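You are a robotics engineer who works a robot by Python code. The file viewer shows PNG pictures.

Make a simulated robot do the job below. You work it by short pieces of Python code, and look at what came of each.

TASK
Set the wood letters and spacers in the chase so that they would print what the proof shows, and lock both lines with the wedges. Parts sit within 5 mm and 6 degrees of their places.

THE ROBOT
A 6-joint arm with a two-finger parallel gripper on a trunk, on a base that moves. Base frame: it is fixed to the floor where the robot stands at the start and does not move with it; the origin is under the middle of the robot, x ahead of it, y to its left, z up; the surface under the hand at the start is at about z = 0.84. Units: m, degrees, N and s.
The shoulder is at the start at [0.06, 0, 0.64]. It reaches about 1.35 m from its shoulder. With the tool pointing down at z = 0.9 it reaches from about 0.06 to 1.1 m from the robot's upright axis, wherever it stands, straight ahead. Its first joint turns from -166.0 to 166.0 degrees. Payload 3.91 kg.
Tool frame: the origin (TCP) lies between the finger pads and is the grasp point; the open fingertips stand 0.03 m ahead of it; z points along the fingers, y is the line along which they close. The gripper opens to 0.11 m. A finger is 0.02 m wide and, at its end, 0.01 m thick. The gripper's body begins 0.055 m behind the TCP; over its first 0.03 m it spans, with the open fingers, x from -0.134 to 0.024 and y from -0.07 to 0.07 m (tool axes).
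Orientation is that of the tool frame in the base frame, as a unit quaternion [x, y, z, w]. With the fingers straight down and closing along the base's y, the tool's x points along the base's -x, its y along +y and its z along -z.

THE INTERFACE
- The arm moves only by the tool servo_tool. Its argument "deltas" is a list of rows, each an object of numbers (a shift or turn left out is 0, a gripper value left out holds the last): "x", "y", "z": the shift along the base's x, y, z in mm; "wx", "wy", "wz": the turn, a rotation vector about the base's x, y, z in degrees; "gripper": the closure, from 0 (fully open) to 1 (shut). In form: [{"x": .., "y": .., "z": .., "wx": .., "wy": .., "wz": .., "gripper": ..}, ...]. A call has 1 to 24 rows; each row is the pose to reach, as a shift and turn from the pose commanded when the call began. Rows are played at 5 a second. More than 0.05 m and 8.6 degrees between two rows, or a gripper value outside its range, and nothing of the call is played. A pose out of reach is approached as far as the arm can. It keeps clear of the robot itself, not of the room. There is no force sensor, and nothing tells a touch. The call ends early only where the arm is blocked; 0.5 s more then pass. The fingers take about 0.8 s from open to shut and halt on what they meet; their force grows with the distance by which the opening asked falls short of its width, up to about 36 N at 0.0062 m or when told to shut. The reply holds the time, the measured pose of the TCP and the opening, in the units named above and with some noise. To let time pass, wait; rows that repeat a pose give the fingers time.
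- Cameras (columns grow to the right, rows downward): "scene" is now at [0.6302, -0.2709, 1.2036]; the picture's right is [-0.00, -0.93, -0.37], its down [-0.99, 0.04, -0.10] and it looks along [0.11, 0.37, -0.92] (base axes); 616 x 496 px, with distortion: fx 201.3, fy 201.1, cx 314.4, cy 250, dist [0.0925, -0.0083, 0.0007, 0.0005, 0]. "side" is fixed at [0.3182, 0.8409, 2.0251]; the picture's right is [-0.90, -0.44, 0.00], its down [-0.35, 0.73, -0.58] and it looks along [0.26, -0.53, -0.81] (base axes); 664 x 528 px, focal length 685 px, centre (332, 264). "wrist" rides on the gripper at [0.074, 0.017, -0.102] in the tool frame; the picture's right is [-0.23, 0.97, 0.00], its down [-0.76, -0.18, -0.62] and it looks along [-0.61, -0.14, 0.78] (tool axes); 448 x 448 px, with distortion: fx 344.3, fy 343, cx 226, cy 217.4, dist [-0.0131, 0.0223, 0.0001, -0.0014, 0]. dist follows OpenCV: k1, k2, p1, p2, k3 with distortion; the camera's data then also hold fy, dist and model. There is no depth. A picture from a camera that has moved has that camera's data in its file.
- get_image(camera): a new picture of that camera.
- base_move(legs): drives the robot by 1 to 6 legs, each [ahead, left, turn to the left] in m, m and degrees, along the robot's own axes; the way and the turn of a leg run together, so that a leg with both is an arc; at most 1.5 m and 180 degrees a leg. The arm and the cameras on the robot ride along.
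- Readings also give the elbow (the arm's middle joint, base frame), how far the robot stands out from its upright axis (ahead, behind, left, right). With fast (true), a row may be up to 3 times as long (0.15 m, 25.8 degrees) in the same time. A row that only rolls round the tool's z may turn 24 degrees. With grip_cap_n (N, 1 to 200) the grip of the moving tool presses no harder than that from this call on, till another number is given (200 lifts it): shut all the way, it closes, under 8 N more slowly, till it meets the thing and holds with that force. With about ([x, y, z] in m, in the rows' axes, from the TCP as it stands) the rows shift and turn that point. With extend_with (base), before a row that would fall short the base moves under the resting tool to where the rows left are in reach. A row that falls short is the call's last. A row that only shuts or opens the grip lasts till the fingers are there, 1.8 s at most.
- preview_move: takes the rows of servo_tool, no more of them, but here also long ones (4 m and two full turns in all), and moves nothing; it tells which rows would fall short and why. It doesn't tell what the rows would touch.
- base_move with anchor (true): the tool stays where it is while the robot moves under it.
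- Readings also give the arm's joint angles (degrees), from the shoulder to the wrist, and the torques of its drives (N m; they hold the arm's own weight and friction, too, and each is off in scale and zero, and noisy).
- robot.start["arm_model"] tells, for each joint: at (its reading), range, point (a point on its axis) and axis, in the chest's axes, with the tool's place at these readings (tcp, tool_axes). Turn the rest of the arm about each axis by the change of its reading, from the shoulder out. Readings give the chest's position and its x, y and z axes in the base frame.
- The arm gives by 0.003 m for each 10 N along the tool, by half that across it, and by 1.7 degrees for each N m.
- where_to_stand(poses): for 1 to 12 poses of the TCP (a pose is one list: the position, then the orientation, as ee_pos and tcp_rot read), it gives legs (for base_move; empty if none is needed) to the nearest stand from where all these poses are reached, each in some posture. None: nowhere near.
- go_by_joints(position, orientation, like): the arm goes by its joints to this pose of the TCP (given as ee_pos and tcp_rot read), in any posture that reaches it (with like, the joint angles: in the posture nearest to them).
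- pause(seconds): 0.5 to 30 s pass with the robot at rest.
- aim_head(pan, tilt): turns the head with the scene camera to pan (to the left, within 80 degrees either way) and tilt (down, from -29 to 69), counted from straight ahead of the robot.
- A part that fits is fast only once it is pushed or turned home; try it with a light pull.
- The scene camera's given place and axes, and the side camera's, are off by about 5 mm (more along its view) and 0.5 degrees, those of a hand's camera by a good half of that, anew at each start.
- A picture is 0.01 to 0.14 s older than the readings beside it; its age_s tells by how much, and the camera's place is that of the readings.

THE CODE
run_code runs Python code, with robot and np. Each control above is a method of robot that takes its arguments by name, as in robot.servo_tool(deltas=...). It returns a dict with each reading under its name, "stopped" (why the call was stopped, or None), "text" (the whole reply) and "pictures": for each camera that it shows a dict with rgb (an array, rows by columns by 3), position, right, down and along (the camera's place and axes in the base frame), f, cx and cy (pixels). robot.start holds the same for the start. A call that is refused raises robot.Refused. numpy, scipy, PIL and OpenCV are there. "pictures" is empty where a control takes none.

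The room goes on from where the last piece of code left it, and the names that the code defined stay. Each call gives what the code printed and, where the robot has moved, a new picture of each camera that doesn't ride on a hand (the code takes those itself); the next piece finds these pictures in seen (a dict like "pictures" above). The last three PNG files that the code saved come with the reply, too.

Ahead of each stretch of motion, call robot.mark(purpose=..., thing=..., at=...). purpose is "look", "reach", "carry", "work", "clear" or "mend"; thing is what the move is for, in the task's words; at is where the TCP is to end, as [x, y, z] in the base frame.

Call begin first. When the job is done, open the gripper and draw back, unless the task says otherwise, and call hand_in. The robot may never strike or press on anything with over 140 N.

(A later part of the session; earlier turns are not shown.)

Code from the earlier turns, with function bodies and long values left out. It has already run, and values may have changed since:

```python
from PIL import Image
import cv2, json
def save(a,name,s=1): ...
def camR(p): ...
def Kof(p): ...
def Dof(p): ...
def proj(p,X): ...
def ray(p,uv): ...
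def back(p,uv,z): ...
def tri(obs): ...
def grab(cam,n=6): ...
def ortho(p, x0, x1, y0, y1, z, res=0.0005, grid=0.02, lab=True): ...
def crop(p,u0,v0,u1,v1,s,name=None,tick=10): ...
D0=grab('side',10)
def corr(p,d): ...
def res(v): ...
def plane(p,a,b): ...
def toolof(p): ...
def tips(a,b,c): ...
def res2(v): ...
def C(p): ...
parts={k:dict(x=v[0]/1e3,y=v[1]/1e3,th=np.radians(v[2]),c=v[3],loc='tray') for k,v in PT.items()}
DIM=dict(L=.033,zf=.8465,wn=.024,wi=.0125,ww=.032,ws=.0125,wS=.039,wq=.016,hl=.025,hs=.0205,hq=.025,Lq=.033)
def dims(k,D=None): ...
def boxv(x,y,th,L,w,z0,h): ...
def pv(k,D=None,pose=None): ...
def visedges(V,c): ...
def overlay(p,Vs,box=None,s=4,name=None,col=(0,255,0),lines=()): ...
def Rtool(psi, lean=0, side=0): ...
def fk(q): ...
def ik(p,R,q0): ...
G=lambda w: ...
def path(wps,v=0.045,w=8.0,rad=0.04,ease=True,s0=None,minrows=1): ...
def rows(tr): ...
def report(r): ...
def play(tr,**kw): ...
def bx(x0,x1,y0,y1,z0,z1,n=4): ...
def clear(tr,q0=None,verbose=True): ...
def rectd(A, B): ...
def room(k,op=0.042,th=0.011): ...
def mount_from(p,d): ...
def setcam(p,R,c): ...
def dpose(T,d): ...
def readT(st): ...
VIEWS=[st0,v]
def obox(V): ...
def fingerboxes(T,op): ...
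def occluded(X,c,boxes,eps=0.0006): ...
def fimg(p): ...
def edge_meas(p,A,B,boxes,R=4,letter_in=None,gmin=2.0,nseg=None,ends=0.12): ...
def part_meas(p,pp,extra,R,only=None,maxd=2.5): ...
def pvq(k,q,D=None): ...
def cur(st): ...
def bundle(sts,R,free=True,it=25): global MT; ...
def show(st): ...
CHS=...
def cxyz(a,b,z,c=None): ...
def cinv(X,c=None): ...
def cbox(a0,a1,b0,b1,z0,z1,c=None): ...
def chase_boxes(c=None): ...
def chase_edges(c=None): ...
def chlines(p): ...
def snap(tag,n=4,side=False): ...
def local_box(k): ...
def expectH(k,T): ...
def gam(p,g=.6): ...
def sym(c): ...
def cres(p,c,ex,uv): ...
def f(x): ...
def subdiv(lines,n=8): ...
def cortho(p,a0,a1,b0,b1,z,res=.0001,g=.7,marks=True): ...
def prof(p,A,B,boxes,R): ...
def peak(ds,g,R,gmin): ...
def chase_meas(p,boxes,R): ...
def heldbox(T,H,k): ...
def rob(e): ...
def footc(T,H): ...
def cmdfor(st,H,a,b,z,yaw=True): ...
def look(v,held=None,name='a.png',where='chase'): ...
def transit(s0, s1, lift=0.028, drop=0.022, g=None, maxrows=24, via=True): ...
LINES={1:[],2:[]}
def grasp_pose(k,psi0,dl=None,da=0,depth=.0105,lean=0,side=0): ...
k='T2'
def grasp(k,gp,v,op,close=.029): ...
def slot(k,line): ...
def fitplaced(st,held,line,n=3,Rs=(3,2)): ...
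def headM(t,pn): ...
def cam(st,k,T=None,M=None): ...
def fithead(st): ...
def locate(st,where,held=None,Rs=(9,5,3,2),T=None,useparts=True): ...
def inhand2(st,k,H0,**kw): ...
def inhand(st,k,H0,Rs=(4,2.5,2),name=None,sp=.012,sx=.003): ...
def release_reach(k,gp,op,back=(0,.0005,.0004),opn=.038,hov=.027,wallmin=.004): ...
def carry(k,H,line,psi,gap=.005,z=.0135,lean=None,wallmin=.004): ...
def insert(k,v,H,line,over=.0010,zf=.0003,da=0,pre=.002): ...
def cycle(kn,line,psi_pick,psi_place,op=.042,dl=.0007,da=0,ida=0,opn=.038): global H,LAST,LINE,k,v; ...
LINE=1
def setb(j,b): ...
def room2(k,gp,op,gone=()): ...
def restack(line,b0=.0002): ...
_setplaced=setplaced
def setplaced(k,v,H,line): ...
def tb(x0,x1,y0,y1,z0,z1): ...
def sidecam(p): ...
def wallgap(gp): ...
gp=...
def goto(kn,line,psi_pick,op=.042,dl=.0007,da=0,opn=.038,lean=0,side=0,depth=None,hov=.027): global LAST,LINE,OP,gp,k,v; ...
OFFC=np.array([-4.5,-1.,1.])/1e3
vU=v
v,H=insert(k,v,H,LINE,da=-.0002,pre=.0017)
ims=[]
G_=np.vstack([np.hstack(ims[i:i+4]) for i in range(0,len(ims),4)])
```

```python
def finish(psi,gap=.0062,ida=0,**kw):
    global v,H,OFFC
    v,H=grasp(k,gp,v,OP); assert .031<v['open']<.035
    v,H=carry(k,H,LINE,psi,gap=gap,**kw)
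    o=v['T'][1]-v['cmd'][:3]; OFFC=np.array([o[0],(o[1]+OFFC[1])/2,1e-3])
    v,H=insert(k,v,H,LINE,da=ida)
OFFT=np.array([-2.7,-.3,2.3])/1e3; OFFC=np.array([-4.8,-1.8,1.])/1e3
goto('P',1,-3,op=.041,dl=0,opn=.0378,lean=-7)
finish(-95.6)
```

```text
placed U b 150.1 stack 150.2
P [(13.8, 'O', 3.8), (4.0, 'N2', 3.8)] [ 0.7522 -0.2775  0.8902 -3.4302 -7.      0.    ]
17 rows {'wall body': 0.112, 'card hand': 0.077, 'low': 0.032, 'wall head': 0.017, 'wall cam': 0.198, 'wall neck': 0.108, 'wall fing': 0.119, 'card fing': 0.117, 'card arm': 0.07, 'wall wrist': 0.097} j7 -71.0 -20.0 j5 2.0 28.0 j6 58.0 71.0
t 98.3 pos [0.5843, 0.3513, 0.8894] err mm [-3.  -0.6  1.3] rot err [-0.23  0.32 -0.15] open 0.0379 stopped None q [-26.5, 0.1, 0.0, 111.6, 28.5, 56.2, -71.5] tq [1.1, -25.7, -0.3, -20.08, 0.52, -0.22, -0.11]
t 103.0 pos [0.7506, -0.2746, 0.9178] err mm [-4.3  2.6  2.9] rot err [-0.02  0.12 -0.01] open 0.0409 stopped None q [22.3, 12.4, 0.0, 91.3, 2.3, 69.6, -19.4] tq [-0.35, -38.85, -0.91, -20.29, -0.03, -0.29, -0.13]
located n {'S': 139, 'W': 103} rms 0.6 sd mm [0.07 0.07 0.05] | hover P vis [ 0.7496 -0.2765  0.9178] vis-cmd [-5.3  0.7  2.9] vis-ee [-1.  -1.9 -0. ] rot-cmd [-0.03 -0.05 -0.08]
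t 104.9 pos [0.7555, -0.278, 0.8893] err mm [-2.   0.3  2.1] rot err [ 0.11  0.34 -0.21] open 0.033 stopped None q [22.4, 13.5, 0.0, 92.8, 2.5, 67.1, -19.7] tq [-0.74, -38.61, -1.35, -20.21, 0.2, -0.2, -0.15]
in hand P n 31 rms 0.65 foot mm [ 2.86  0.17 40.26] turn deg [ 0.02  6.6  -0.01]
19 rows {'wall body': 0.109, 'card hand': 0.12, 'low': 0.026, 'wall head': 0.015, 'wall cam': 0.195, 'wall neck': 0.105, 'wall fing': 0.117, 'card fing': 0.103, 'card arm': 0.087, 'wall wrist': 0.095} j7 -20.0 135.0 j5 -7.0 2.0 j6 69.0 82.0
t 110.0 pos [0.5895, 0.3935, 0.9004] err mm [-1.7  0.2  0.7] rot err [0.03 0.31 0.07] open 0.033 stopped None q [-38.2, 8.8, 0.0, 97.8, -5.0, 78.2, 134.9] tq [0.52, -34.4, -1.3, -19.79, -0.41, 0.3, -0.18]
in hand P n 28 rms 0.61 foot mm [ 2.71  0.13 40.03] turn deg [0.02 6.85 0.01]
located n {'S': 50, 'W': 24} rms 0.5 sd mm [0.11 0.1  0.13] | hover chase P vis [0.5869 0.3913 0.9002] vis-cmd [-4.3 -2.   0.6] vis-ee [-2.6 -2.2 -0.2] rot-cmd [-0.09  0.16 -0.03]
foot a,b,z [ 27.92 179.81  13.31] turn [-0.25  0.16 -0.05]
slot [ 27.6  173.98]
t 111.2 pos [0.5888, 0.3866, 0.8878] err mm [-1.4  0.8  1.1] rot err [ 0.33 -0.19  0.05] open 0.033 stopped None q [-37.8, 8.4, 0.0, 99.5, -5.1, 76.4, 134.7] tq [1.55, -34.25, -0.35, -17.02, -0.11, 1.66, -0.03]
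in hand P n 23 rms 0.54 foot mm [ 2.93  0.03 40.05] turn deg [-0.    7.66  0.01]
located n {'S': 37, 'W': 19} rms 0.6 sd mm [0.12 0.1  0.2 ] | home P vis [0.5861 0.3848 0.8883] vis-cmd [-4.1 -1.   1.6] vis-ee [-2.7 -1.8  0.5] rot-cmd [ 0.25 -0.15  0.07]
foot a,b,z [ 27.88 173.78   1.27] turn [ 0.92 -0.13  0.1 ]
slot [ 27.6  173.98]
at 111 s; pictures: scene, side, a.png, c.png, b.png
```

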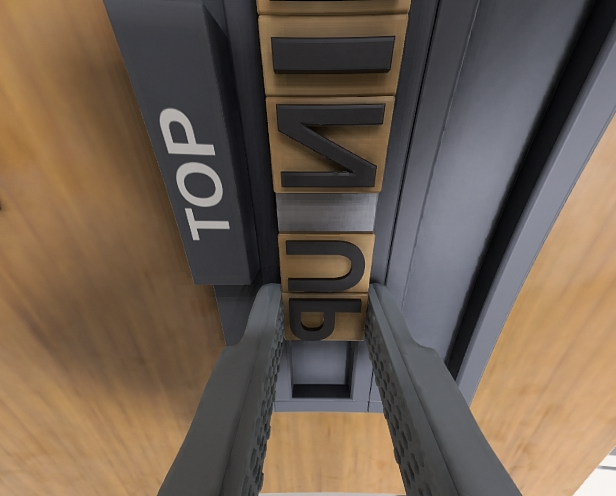

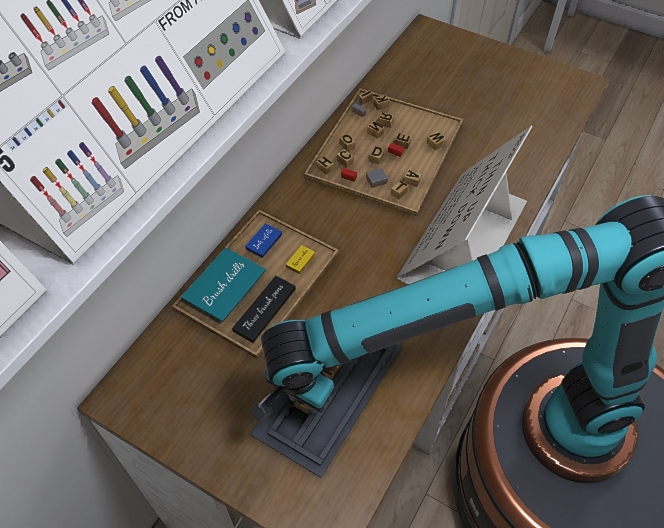

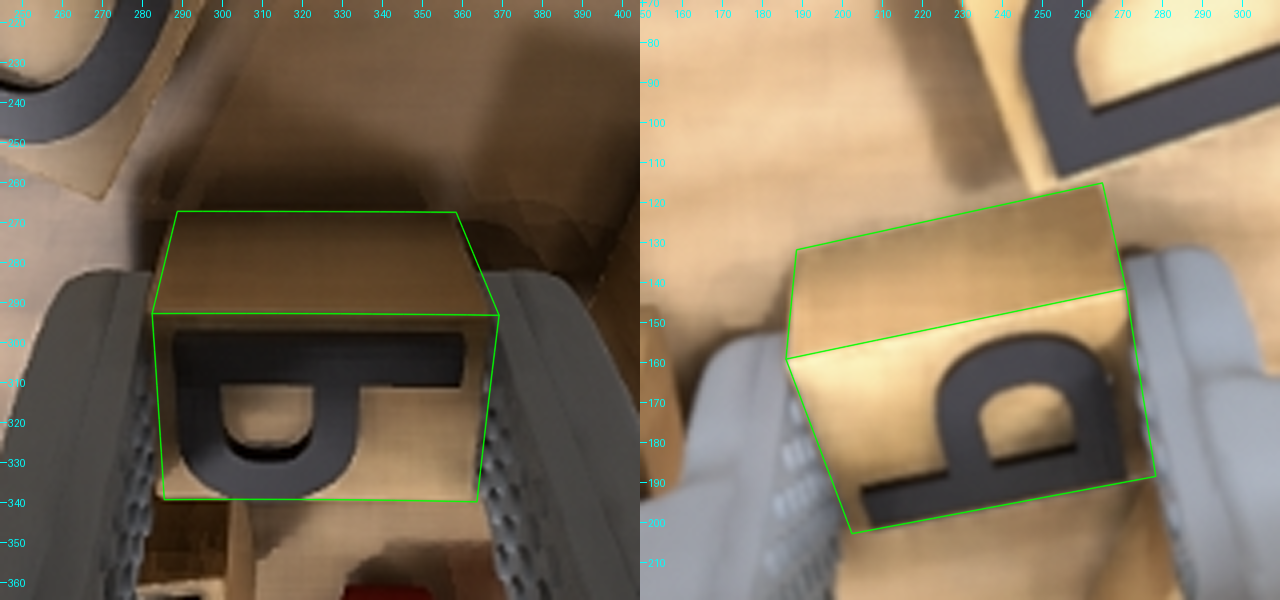

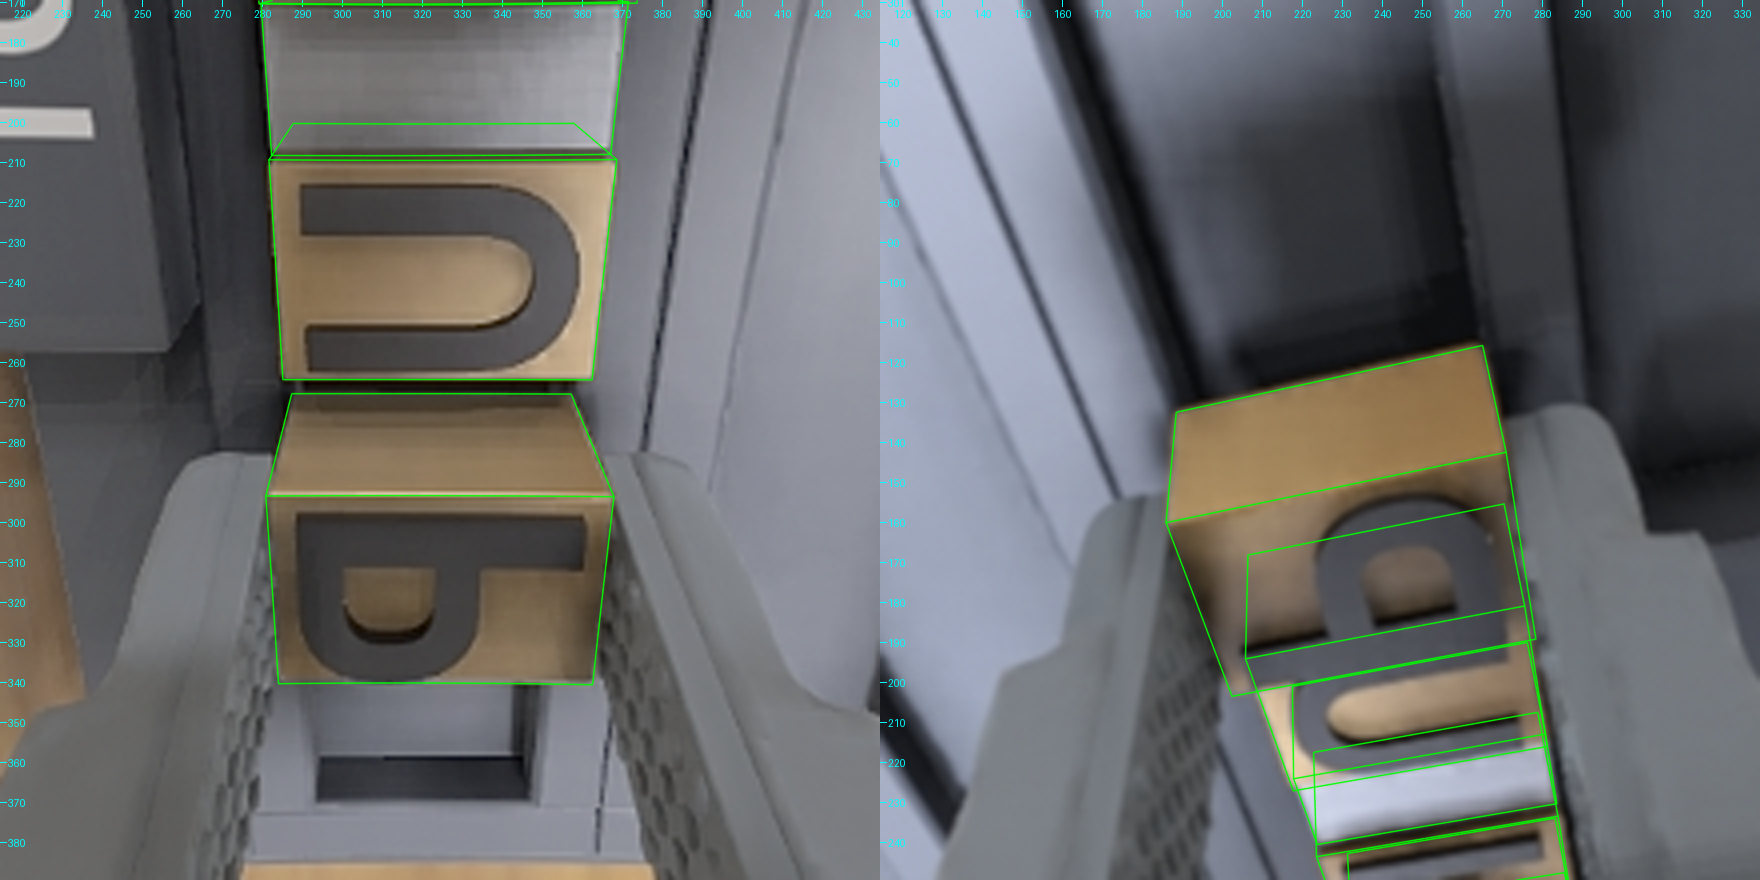

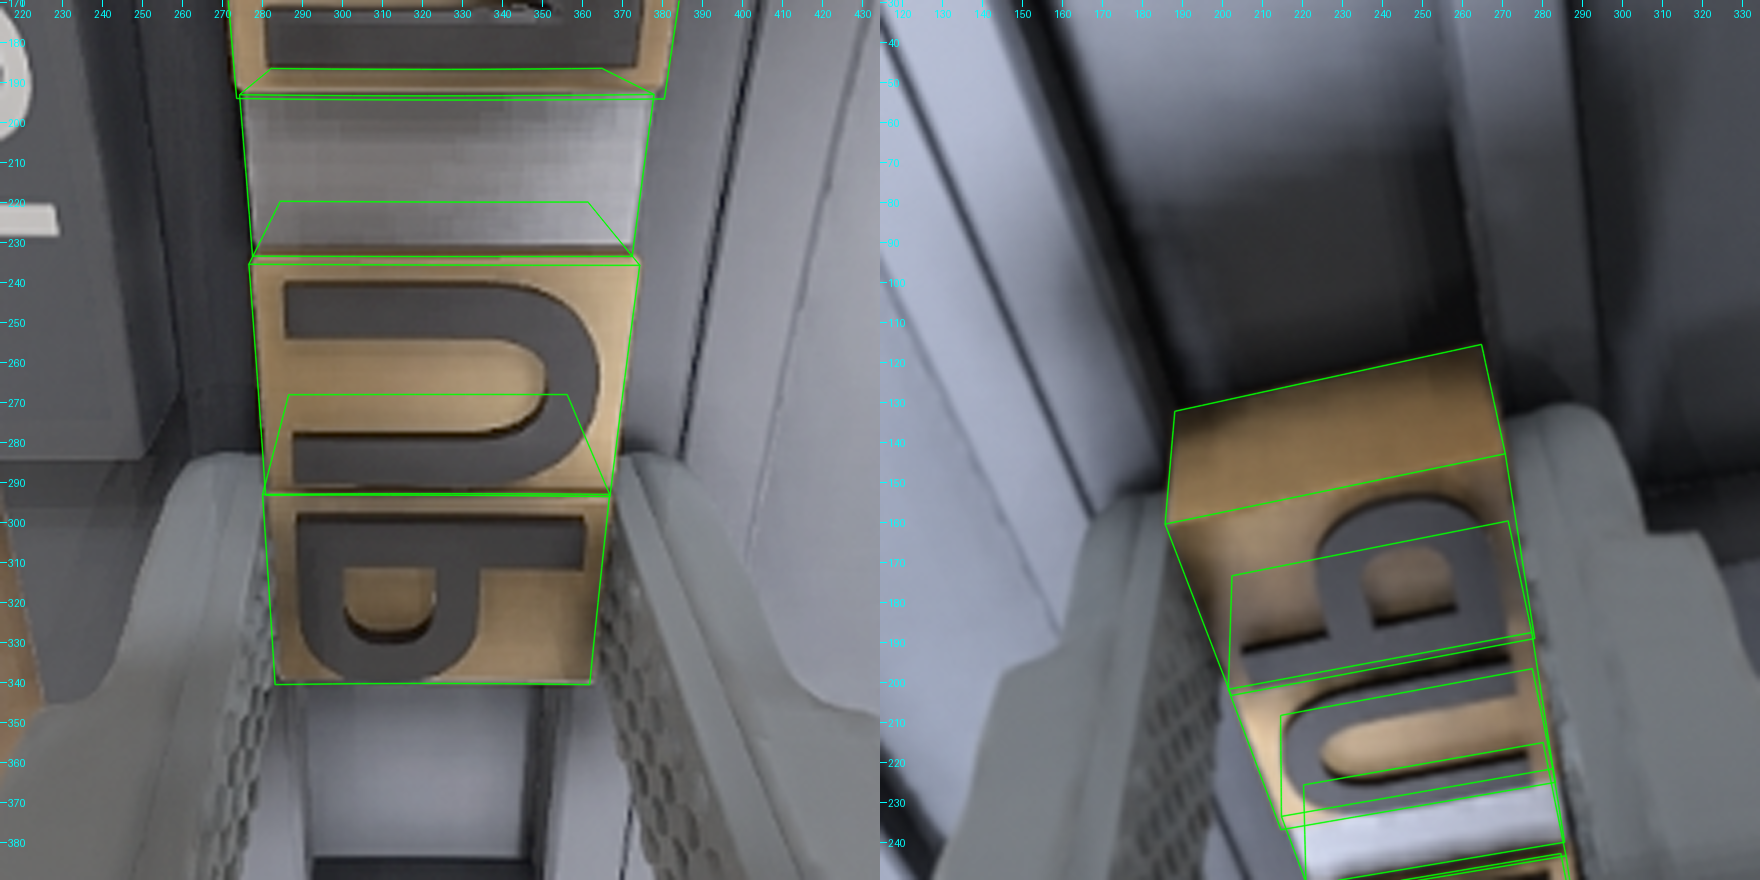

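```python
goto('w1',1,-133,op=.044,dl=0,opn=.039)
finish(-95.6,ida=-.0002)
```

```text
placed P b 173.8 stack 174.0
w1 [(20.4, 'D', 5.3), (16.8, 'T1', 5.3)] [   0.6929   -0.1863    0.8896 -132.0427    0.        0.    ]
16 rows {'wall body': 0.137, 'card hand': 0.099, 'low': 0.034, 'wall head': 0.199, 'wall cam': 0.116, 'wall neck': 0.146, 'wall fing': 0.158, 'card fing': 0.083, 'card arm': 0.086, 'wall wrist': 0.139} j7 116.0 134.0 j5 -5.0 0.0 j6 74.0 82.0
t 112.0 pos [0.5871, 0.386, 0.8882] err mm [-3.1 -0.3  1.1] rot err [-0.23 -0.07  0.21] open 0.039 stopped None q [-38.0, 8.4, 0.0, 99.5, -5.5, 76.8, 135.0] tq [0.83, -33.58, -0.89, -20.06, -0.16, 0.33, -0.14]
t 116.5 pos [0.6924, -0.1855, 0.9155] err mm [-3.2  0.5  1.2] rot err [0.1  0.05 0.1 ] open 0.044 stopped None q [16.4, 6.8, 0.0, 98.5, 0.1, 74.6, 115.6] tq [0.33, -33.33, -0.64, -20.24, -0.19, -0.03, -0.03]
located n {'S': 96, 'W': 39} rms 0.72 sd mm [0.1  0.12 0.09] | hover w1 vis [ 0.6927 -0.1882  0.9161] vis-cmd [-2.9 -2.2  1.8] vis-ee [ 0.3 -2.7  0.6] rot-cmd [-0.08 -0.09 -0.02]
t 118.6 pos [0.6932, -0.1838, 0.8885] err mm [-2.6  0.3  0.7] rot err [0.06 0.15 0.08] open 0.033 stopped None q [16.2, 7.3, 0.0, 100.7, 0.0, 71.9, 115.8] tq [0.01, -31.58, -0.84, -20.07, -0.1, 0.05, -0.23]
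in hand w1 n 29 rms 0.66 foot mm [-0.07  0.06 40.66] turn deg [0.01 0.5  0.02]
17 rows {'wall body': 0.137, 'card hand': 0.098, 'low': 0.028, 'wall head': 0.199, 'wall cam': 0.116, 'wall neck': 0.146, 'wall fing': 0.158, 'card fing': 0.088, 'card arm': 0.083, 'wall wrist': 0.139} j7 116.0 134.0 j5 0.0 0.0 j6 73.0 78.0
t 123.2 pos [0.5904, 0.4231, 0.9022] err mm [-3.4  0.2  2.2] rot err [ 0.16 -0.01 -0.26] open 0.033 stopped None q [-38.6, 8.9, 0.0, 97.4, 0.0, 73.5, 134.4] tq [0.48, -35.9, -0.81, -19.95, -0.07, 0.15, -0.19]
in hand w1 n 35 rms 0.57 foot mm [ 0.13  0.2  40.63] turn deg [0.02 0.49 0.02]
located n {'S': 38, 'W': 17} rms 0.71 sd mm [0.16 0.11 0.2 ] | hover chase w1 vis [0.5884 0.4205 0.9016] vis-cmd [-5.3 -2.4  1.6] vis-ee [-2.  -2.6 -0.6] rot-cmd [-0.01 -0.19 -0.3 ]
foot a,b,z [ 26.94 211.41  14.08] turn [ 0.5  -0.17 -0.29]
slot [ 27.6 205.6]
t 124.4 pos [0.592, 0.416, 0.8868] err mm [-1.5  0.6  0.5] rot err [ 0.24 -0.09 -0.22] open 0.033 stopped None q [-38.1, 8.7, 0.0, 99.0, 0.0, 71.8, 133.5] tq [1.1, -35.56, -1.01, -18.44, -0.44, 0.99, -0.14]
in hand w1 n 24 rms 0.65 foot mm [ 0.04  0.04 40.49] turn deg [0.01 0.1  0.  ]
located n {'S': 26, 'W': 20} rms 0.64 sd mm [0.14 0.08 0.17] | home w1 vis [0.5893 0.4139 0.8875] vis-cmd [-4.2 -1.5  1.3] vis-ee [-2.7 -2.1  0.7] rot-cmd [ 0.14 -0.11 -0.16]
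foot a,b,z [ 28.23 204.91   0.16] turn [ 0.24 -0.08  0.16]
slot [ 27.4 205.6]
at 124 s; pictures: scene, side, a.png, c.png, b.png
```

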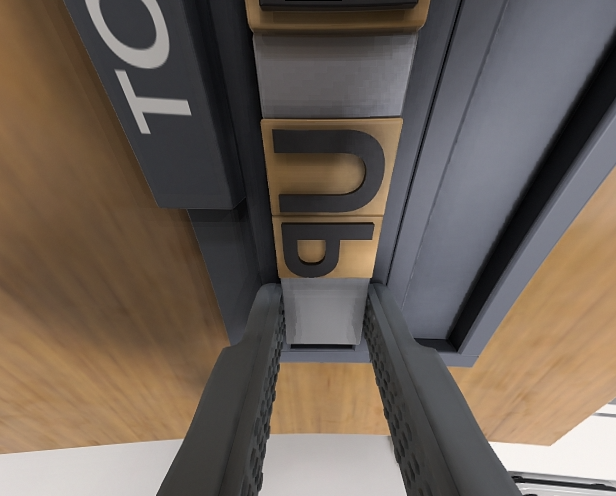

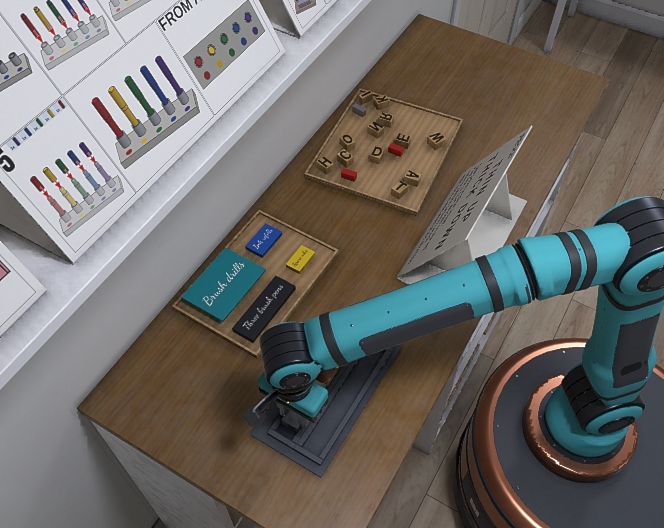

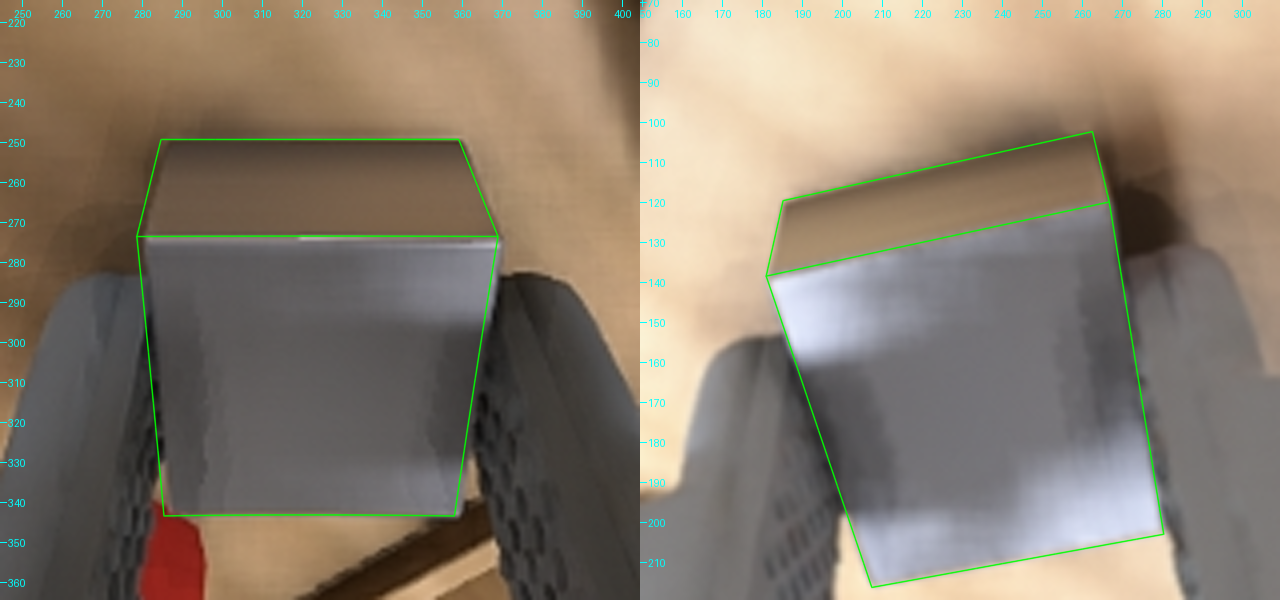

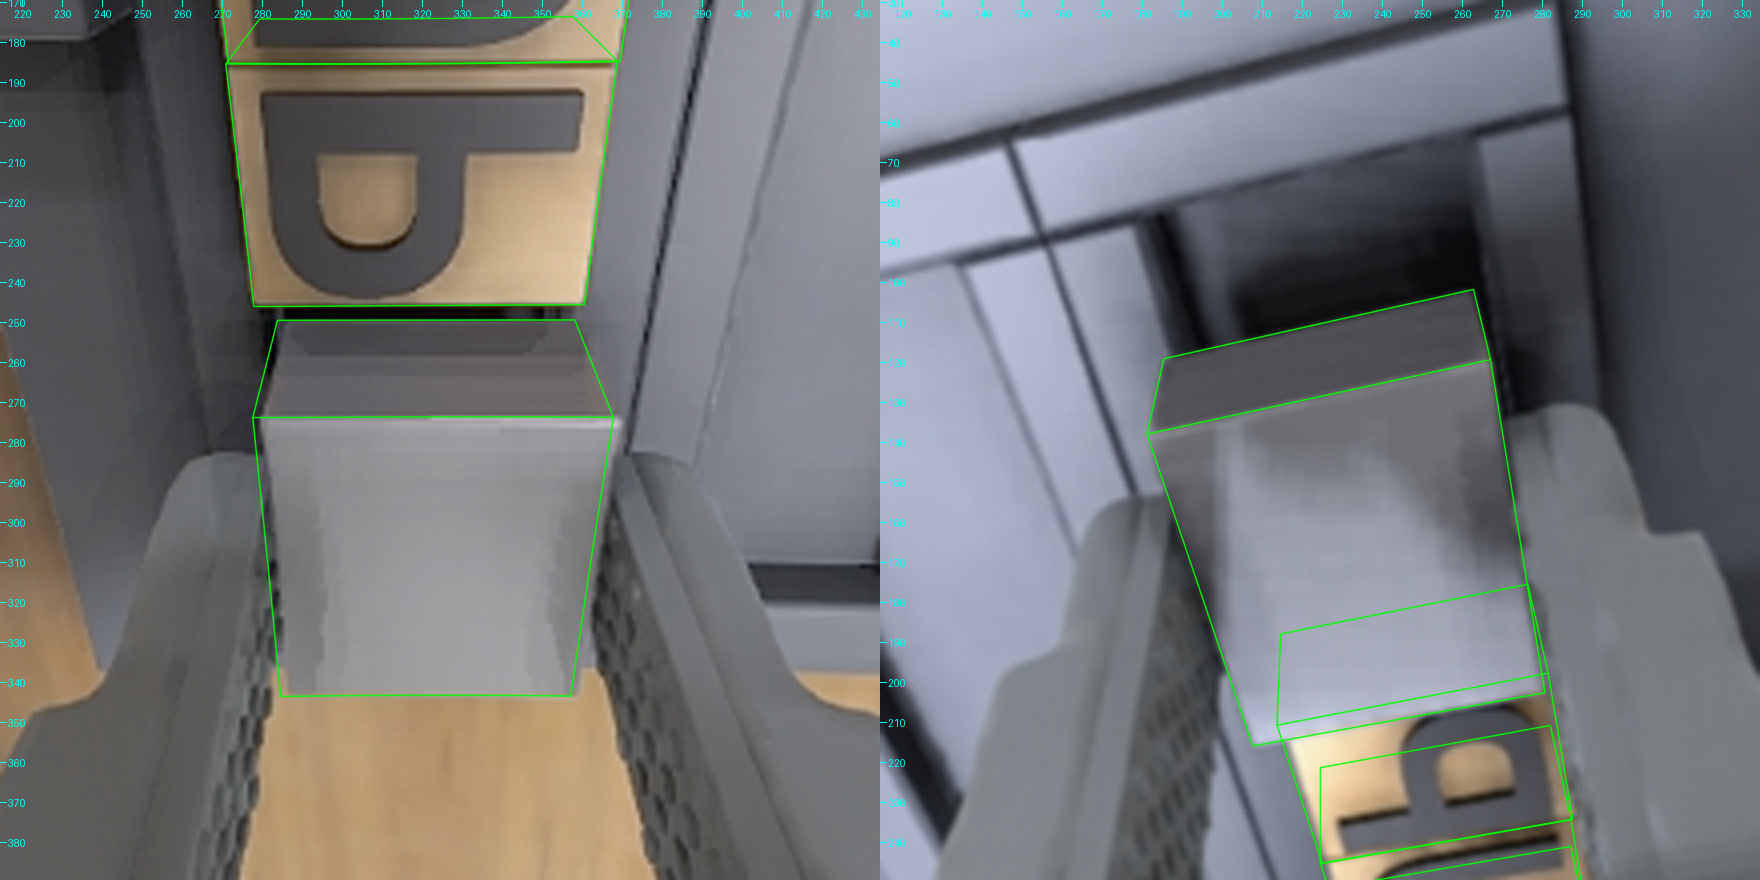

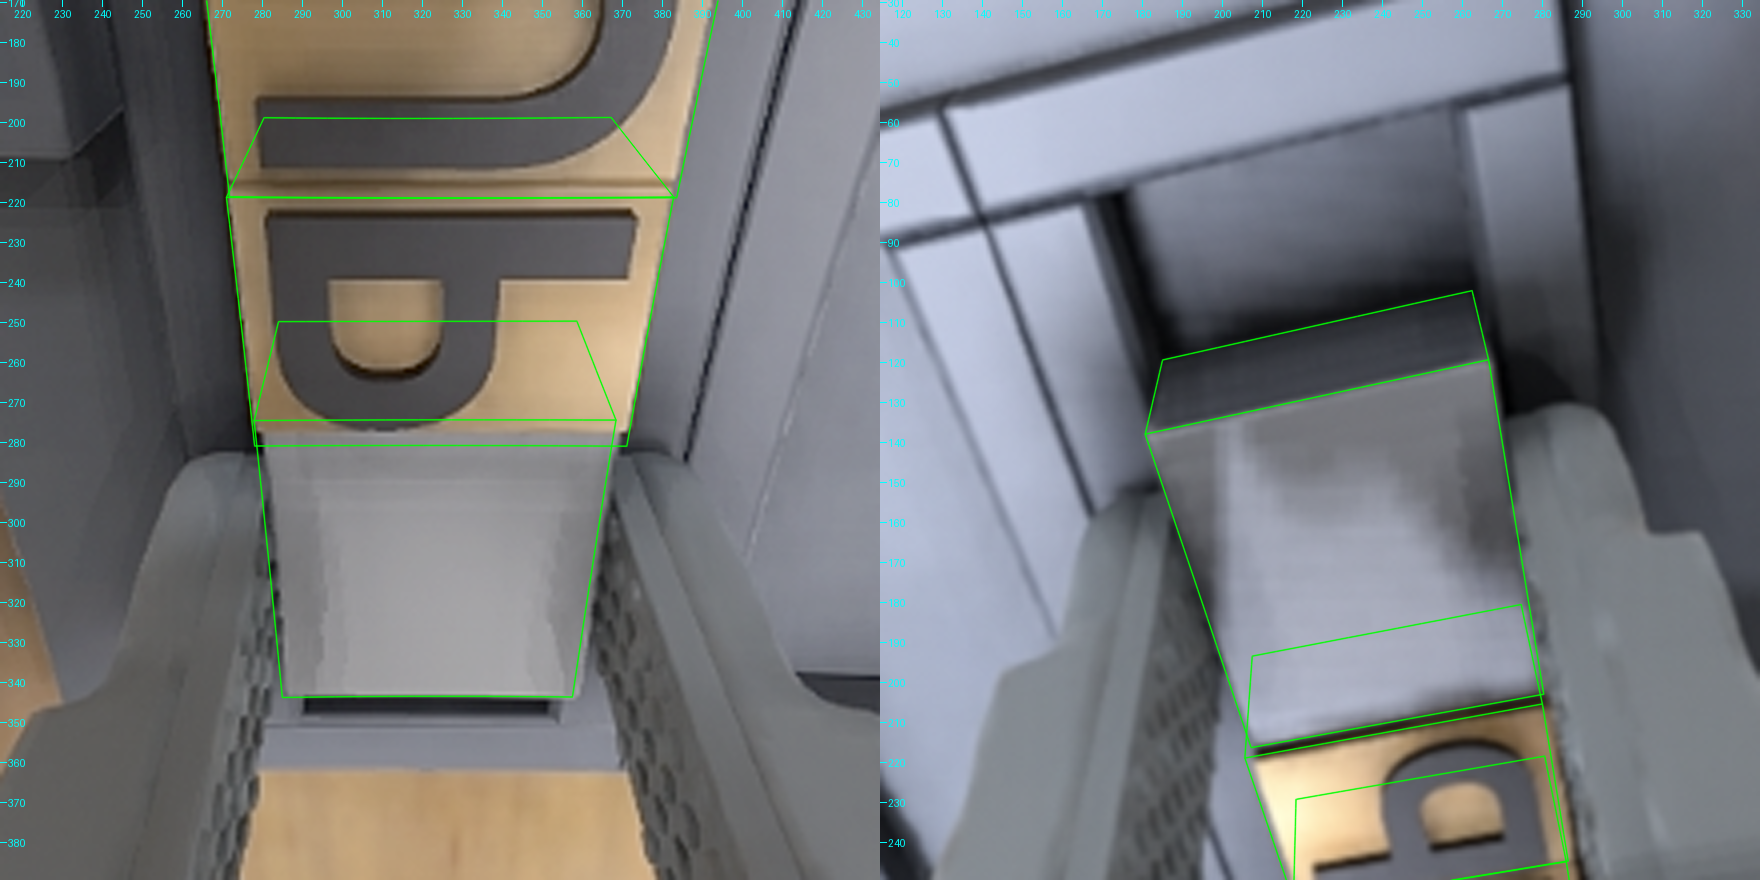

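```python
for dl in(-.006,-.003,0,.003,.006): print(dl,room2('T1',grasp_pose('T1',-18,dl=dl),.040))
print([ (j,np.round([parts[j]['x']*1e3,parts[j]['y']*1e3,np.degrees(parts[j]['th'])],1)) for j in('T1','A')])
for kk,ps,le,dl in(('H2',-111,0,0),('I2',-29,-38,0),('C',-110,0,0),('K',-40,-22,0),('n2',76,0,.004),('n2',76,0,-.004),('D',2,0,0),('O',-122,0,0),('W',-31,0,0),('N2',76,0,0)):
    print(kk,room2(kk,grasp_pose(kk,ps,dl=dl,lean=le),.042))
```

```text
-0.006 [(50.5, 'A', 3.3), (2.6, 'A', 3.3)]
-0.003 [(50.5, 'A', 3.3), (1.7, 'A', 3.3)]
0 [(50.5, 'A', 3.3), (0.8, 'A', 3.3)]
0.003 [(50.5, 'A', 3.3), (0.4, 'A', 3.3)]
0.006 [(50.5, 'A', 3.3), (0.4, 'A', 3.3)]
[('T1', array([ 631.9, -175. , -105.3])), ('A', array([ 618.7, -219.7,  181.4]))]
H2 [(26.9, 'C', 4.3), (13.1, 'q1', 4.3)]
I2 [(7.6, 'n2', 4.3), (16.7, 'K', 4.3)]
C [(15.7, 'O', 4.3), (15.8, 'q1', 4.3)]
K [(14.9, 'I2', 4.3), (31.3, 'I2', 4.3)]
n2 [(25.7, 'R', 4.3), (24.0, 'I2', 4.3)]
n2 [(23.0, 'K', 4.3), (16.3, 'I2', 4.3)]
D [(35.2, 'C', 4.3), (6.9, 'q2', 4.3)]
O [(43.5, 'C', 4.3), (12.5, 'C', 4.3)]
W [(32.8, 'E', 4.3), (68.5, 'E', 4.3)]
N2 [(23.4, 'E', 4.3), (18.0, 'R', 4.3)]
at 124 s; pictures: none, as the robot has not moved
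```

```python
DIM.update(wn=.0237,wi=.01365,ws=.01365,wS=.0394)
WN=dict(n=.024,i=.014,w=.032,s=.014,S=.040,q=.016)
def getb(j): return cinv([parts[j]['x'],parts[j]['y'],0])[1]
def slot(k,line):
    a=(1 if line==1 else -1)*CHS['pitch']/2; Ls=LINES[line]
    b=sum(WN[parts[j]['c']] for j in Ls)+WN[parts[k]['c']]/2-.00015*(len(Ls)+.5)
    return a,b
def setplaced(k,v,H,line):
    _setplaced(k,v,H,line); Ls=LINES[line]
    if line==1 and k[0]!='q': restack(1,.0001)
    else:
        for j,j2 in zip(Ls[-2::-1],Ls[:0:-1]): setb(j,min(getb(j),getb(j2)-(dims(j)[1]+dims(j2)[1])/2))
        e=0
        for j in Ls: setb(j,max(getb(j),e+dims(j)[1]/2)); e=getb(j)+dims(j)[1]/2
    print('line',line,[(j,round(getb(j)*1e3,1)) for j in Ls])
insert.__defaults__=(.0008,.0003,0,.002)
OFFT=np.array([-2.,-.8,2.3])/1e3
goto('T1',2,-18,op=.040,dl=-.004,da=-.0003,opn=.040,hov=.020)
```

```text
line 1 [('w2', np.float64(19.8)), ('T2', np.float64(51.4)), ('H1', np.float64(75.0)), ('I1', np.float64(93.7)), ('N1', np.float64(112.4)), ('n1', np.float64(131.1)), ('U', np.float64(149.7)), ('P', np.float64(173.4)), ('w1', np.float64(205.0))]
T1 [(50.8, 'A', 3.6), (2.3, 'A', 3.0)] [  0.6281  -0.1736   0.8896 -15.313    0.       0.    ]
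16 rows {'wall body': 0.206, 'card hand': 0.082, 'low': 0.035, 'wall head': 0.131, 'wall cam': 0.286, 'wall neck': 0.206, 'wall fing': 0.226, 'card fing': 0.081, 'card arm': 0.067, 'wall wrist': 0.197} j7 -2.0 133.0 j5 0.0 0.0 j6 73.0 78.0
t 125.2 pos [0.5913, 0.4154, 0.887] err mm [-2.3 -0.5  0.3] rot err [ 0.08 -0.08 -0.22] open 0.0402 stopped None q [-38.2, 8.7, 0.0, 99.1, 0.0, 71.8, 133.6] tq [0.66, -34.42, -0.95, -19.42, -0.23, 0.21, -0.19]
t 129.7 pos [0.6275, -0.172, 0.91] err mm [-2.6  0.8  2.7] rot err [ 0.11 -0.02  0.03] open 0.0402 stopped None q [16.9, 0.7, 0.0, 106.3, 0.1, 72.9, -1.6] tq [0.18, -27.06, -1.2, -20.06, -0.11, -0.09, -0.09]
located n {'S': 28, 'W': 25} rms 0.49 sd mm [0.13 0.13 0.14] | hover T1 vis [ 0.6284 -0.1748  0.9103] vis-cmd [-1.7 -2.   3. ] vis-ee [ 0.9 -2.8  0.3] rot-cmd [ 0.07 -0.04 -0.  ]
at 130 s; pictures: scene, side, c.png
```

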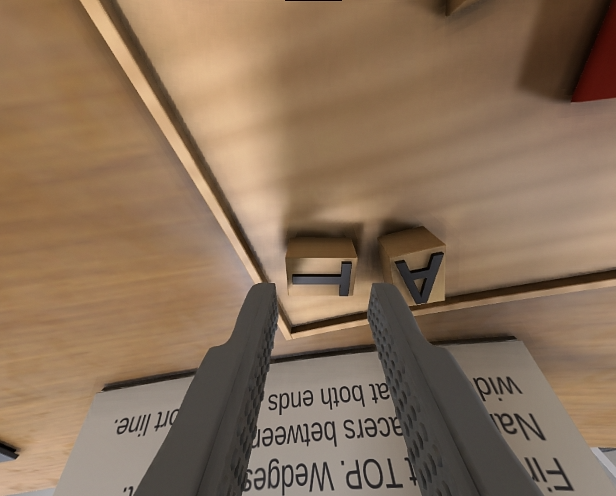

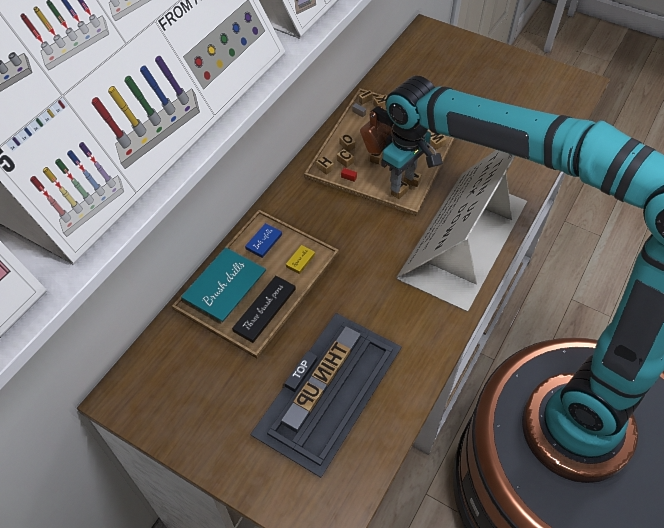

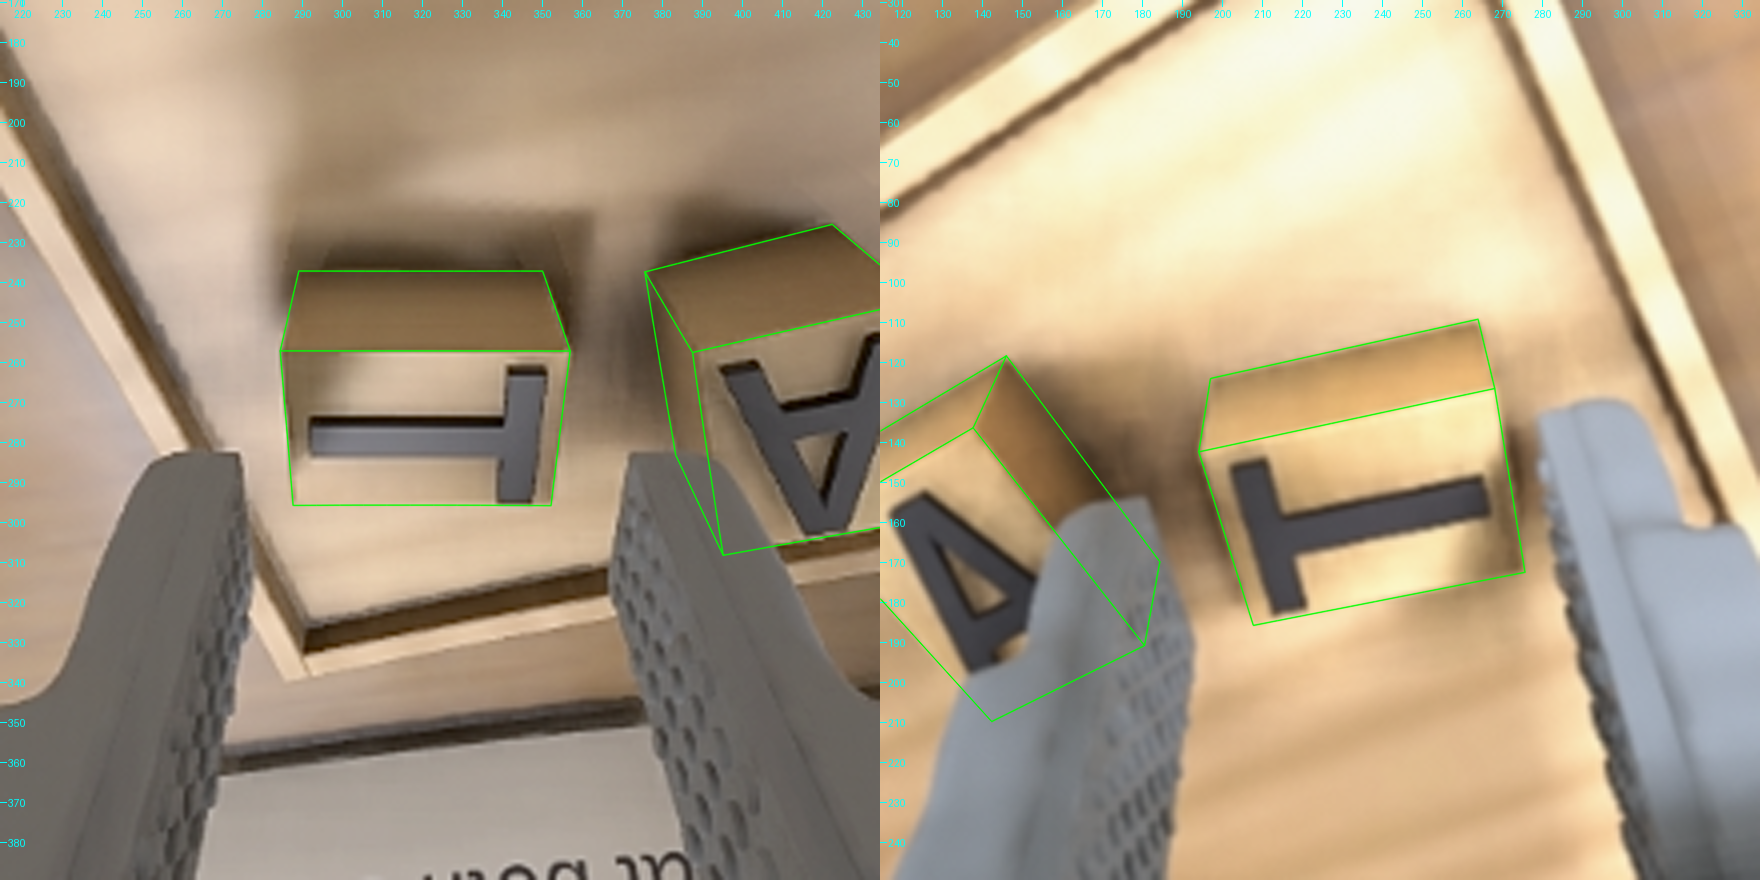

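```python
OFFC=np.array([-2.5,-1.,1.])/1e3
finish(84.4)
```

```text
t 131.4 pos [0.6268, -0.1712, 0.8874] err mm [-3.   0.5  0.8] rot err [0.13 0.1  0.02] open 0.033 stopped None q [16.8, 1.1, 0.0, 108.1, 0.1, 70.8, -1.5] tq [1.19, -25.57, -1.01, -19.99, 0.01, -0.05, -0.11]
in hand T1 n 33 rms 0.76 foot mm [-4.4   0.45 40.01] turn deg [ 0.04 -0.46 -0.  ]
16 rows {'wall body': 0.214, 'card hand': 0.058, 'low': 0.027, 'wall head': 0.127, 'wall cam': 0.31, 'wall neck': 0.21, 'wall fing': 0.233, 'card fing': 0.069, 'card arm': 0.067, 'wall wrist': 0.198} j7 -58.0 -2.0 j5 0.0 0.0 j6 72.0 77.0
t 135.8 pos [0.5156, 0.2307, 0.901] err mm [-2.5  0.6  1.6] rot err [0.09 0.24 0.02] open 0.033 stopped None q [-26.8, -6.9, 0.0, 115.0, 0.2, 71.9, -57.6] tq [0.75, -17.87, -1.06, -20.71, -0.04, 0.04, -0.05]
in hand T1 n 32 rms 0.82 foot mm [-4.36 -0.13 40.18] turn deg [-0.01 -0.13  0.01]
located n {'S': 37, 'W': 11} rms 0.59 sd mm [0.17 0.15 0.24] | hover chase T1 vis [0.512  0.2301 0.9013] vis-cmd [-6.1 -0.   2. ] vis-ee [-3.6 -0.6  0.3] rot-cmd [ 0.3   0.26 -0.17]
foot a,b,z [-30.88  18.91  14.31] turn [ 0.41  0.3  -0.18]
slot [-27.6   11.92]
Traceback (most recent call last):
  File "code49", line 3, in <module>
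    finish(84.4)
    ~~~~~~^^^^^^
  File "code45", line 5, in finish
    v,H=carry(k,H,LINE,psi,gap=gap,**kw)
        ~~~~~^^^^^^^^^^^^^^^^^^^^^^^^^^^
  File "code33", line 27, in carry
    assert .031<v['open']<.035 and abs(F[0]-a)<.003 and abs(F[1]-b-gap)<.003 and abs(F[2]-z)<.003 and abs(w).max()<2.5
           ^^^^^^^^^^^^^^^^^^^^^^^^^^^^^^^^^^^^^^^^^^^^^^^^^^^^^^^^^^^^^^^^^^^^^^^^^^^^^^^^^^^^^^^^^^^^^^^^^^^^^^^^^^^
AssertionError
at 136 s; pictures: scene, side, a.png, c.png
```

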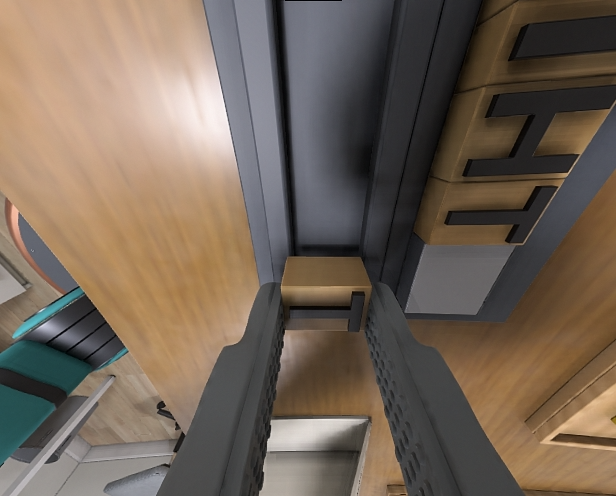

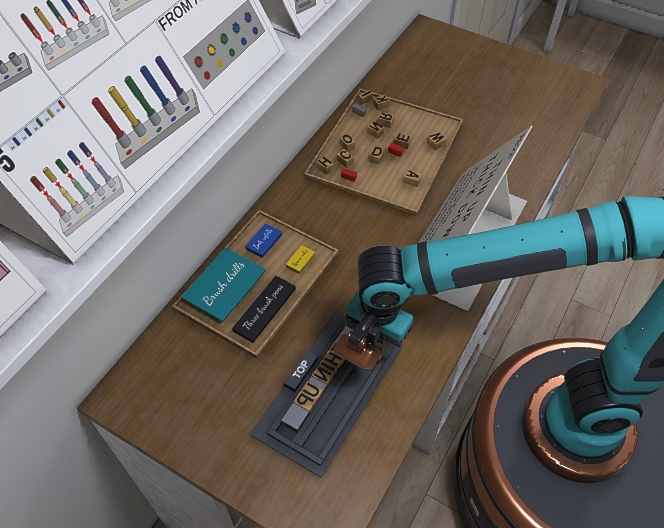

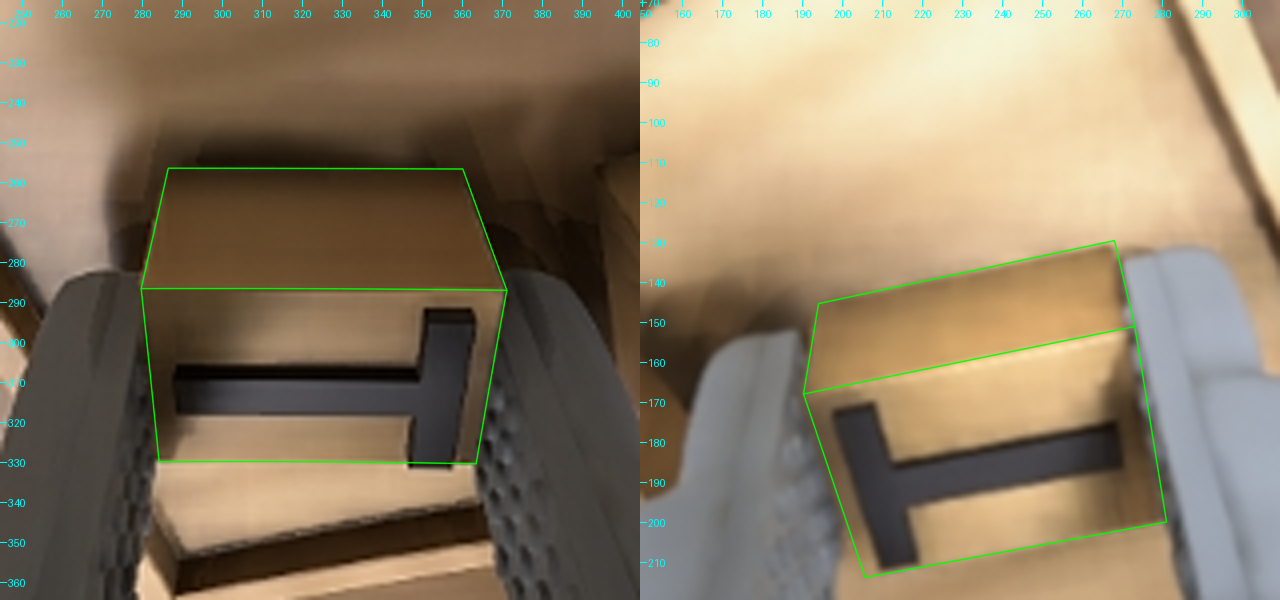

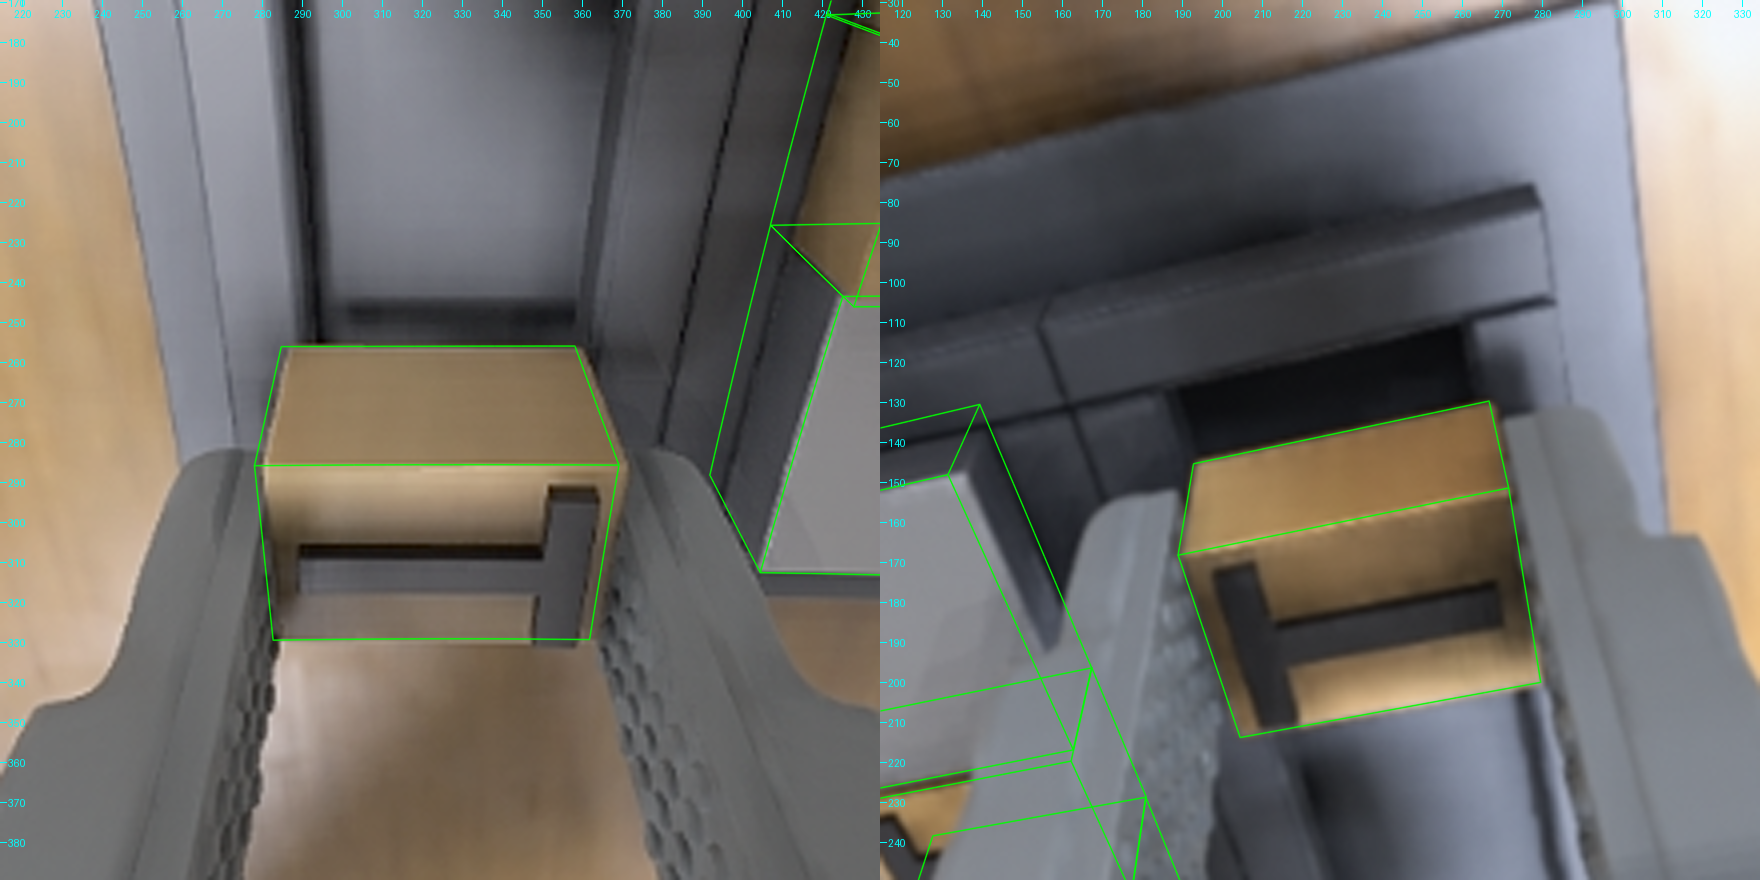

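```python
v=VIEWS[-1]; H=inhand(v,k,H)
Dn=grab('side',8)
a=crop(gam(D0),240,400,340,485,8); b=crop(gam(Dn),240,400,340,485,8)
Image.fromarray(np.hstack([a,b])).save('a.png')
def shift(A,B,box,mask=None):
    u0,v0,u1,v1=box; f=lambda p:cv2.GaussianBlur(p['rgb'][v0:v1,u0:u1].astype(np.float32).mean(2),(0,0),.8)
    w=np.eye(2,3,dtype=np.float32); cc,w=cv2.findTransformECC(f(A),f(B),w,cv2.MOTION_TRANSLATION,(3,100,1e-6)); return w[:,2].round(2),round(cc,3)
print('chase corners',shift(D0,Dn,(245,425,272,445)),shift(D0,Dn,(305,455,335,483)),shift(D0,Dn,(285,355,308,384)),'box',shift(D0,Dn,(180,255,260,320)))
ims=[]
for c,b_,s in(('S',(200,0,616,330),2.6),('W',(60,0,360,240),3.575)):
    p=cam(v,c); ims.append(overlay(gam(p,.7),[pv(j) for j in LINES[1]],b_,s,lines=subdiv(chlines(p),24))[:855])
Image.fromarray(np.hstack(ims)).save('b.png')
```

```text
in hand T1 n 32 rms 0.82 foot mm [-4.36 -0.13 40.18] turn deg [-0.01 -0.13  0.01]
chase corners (array([-0.72, -0.4 ], dtype=float32), 0.67) (array([-0.96, -0.65], dtype=float32), 0.99) (array([-1.38, -0.55], dtype=float32), 0.972) box (array([-0.02, -0.  ], dtype=float32), 0.998)
at 136 s; pictures: a.png
```

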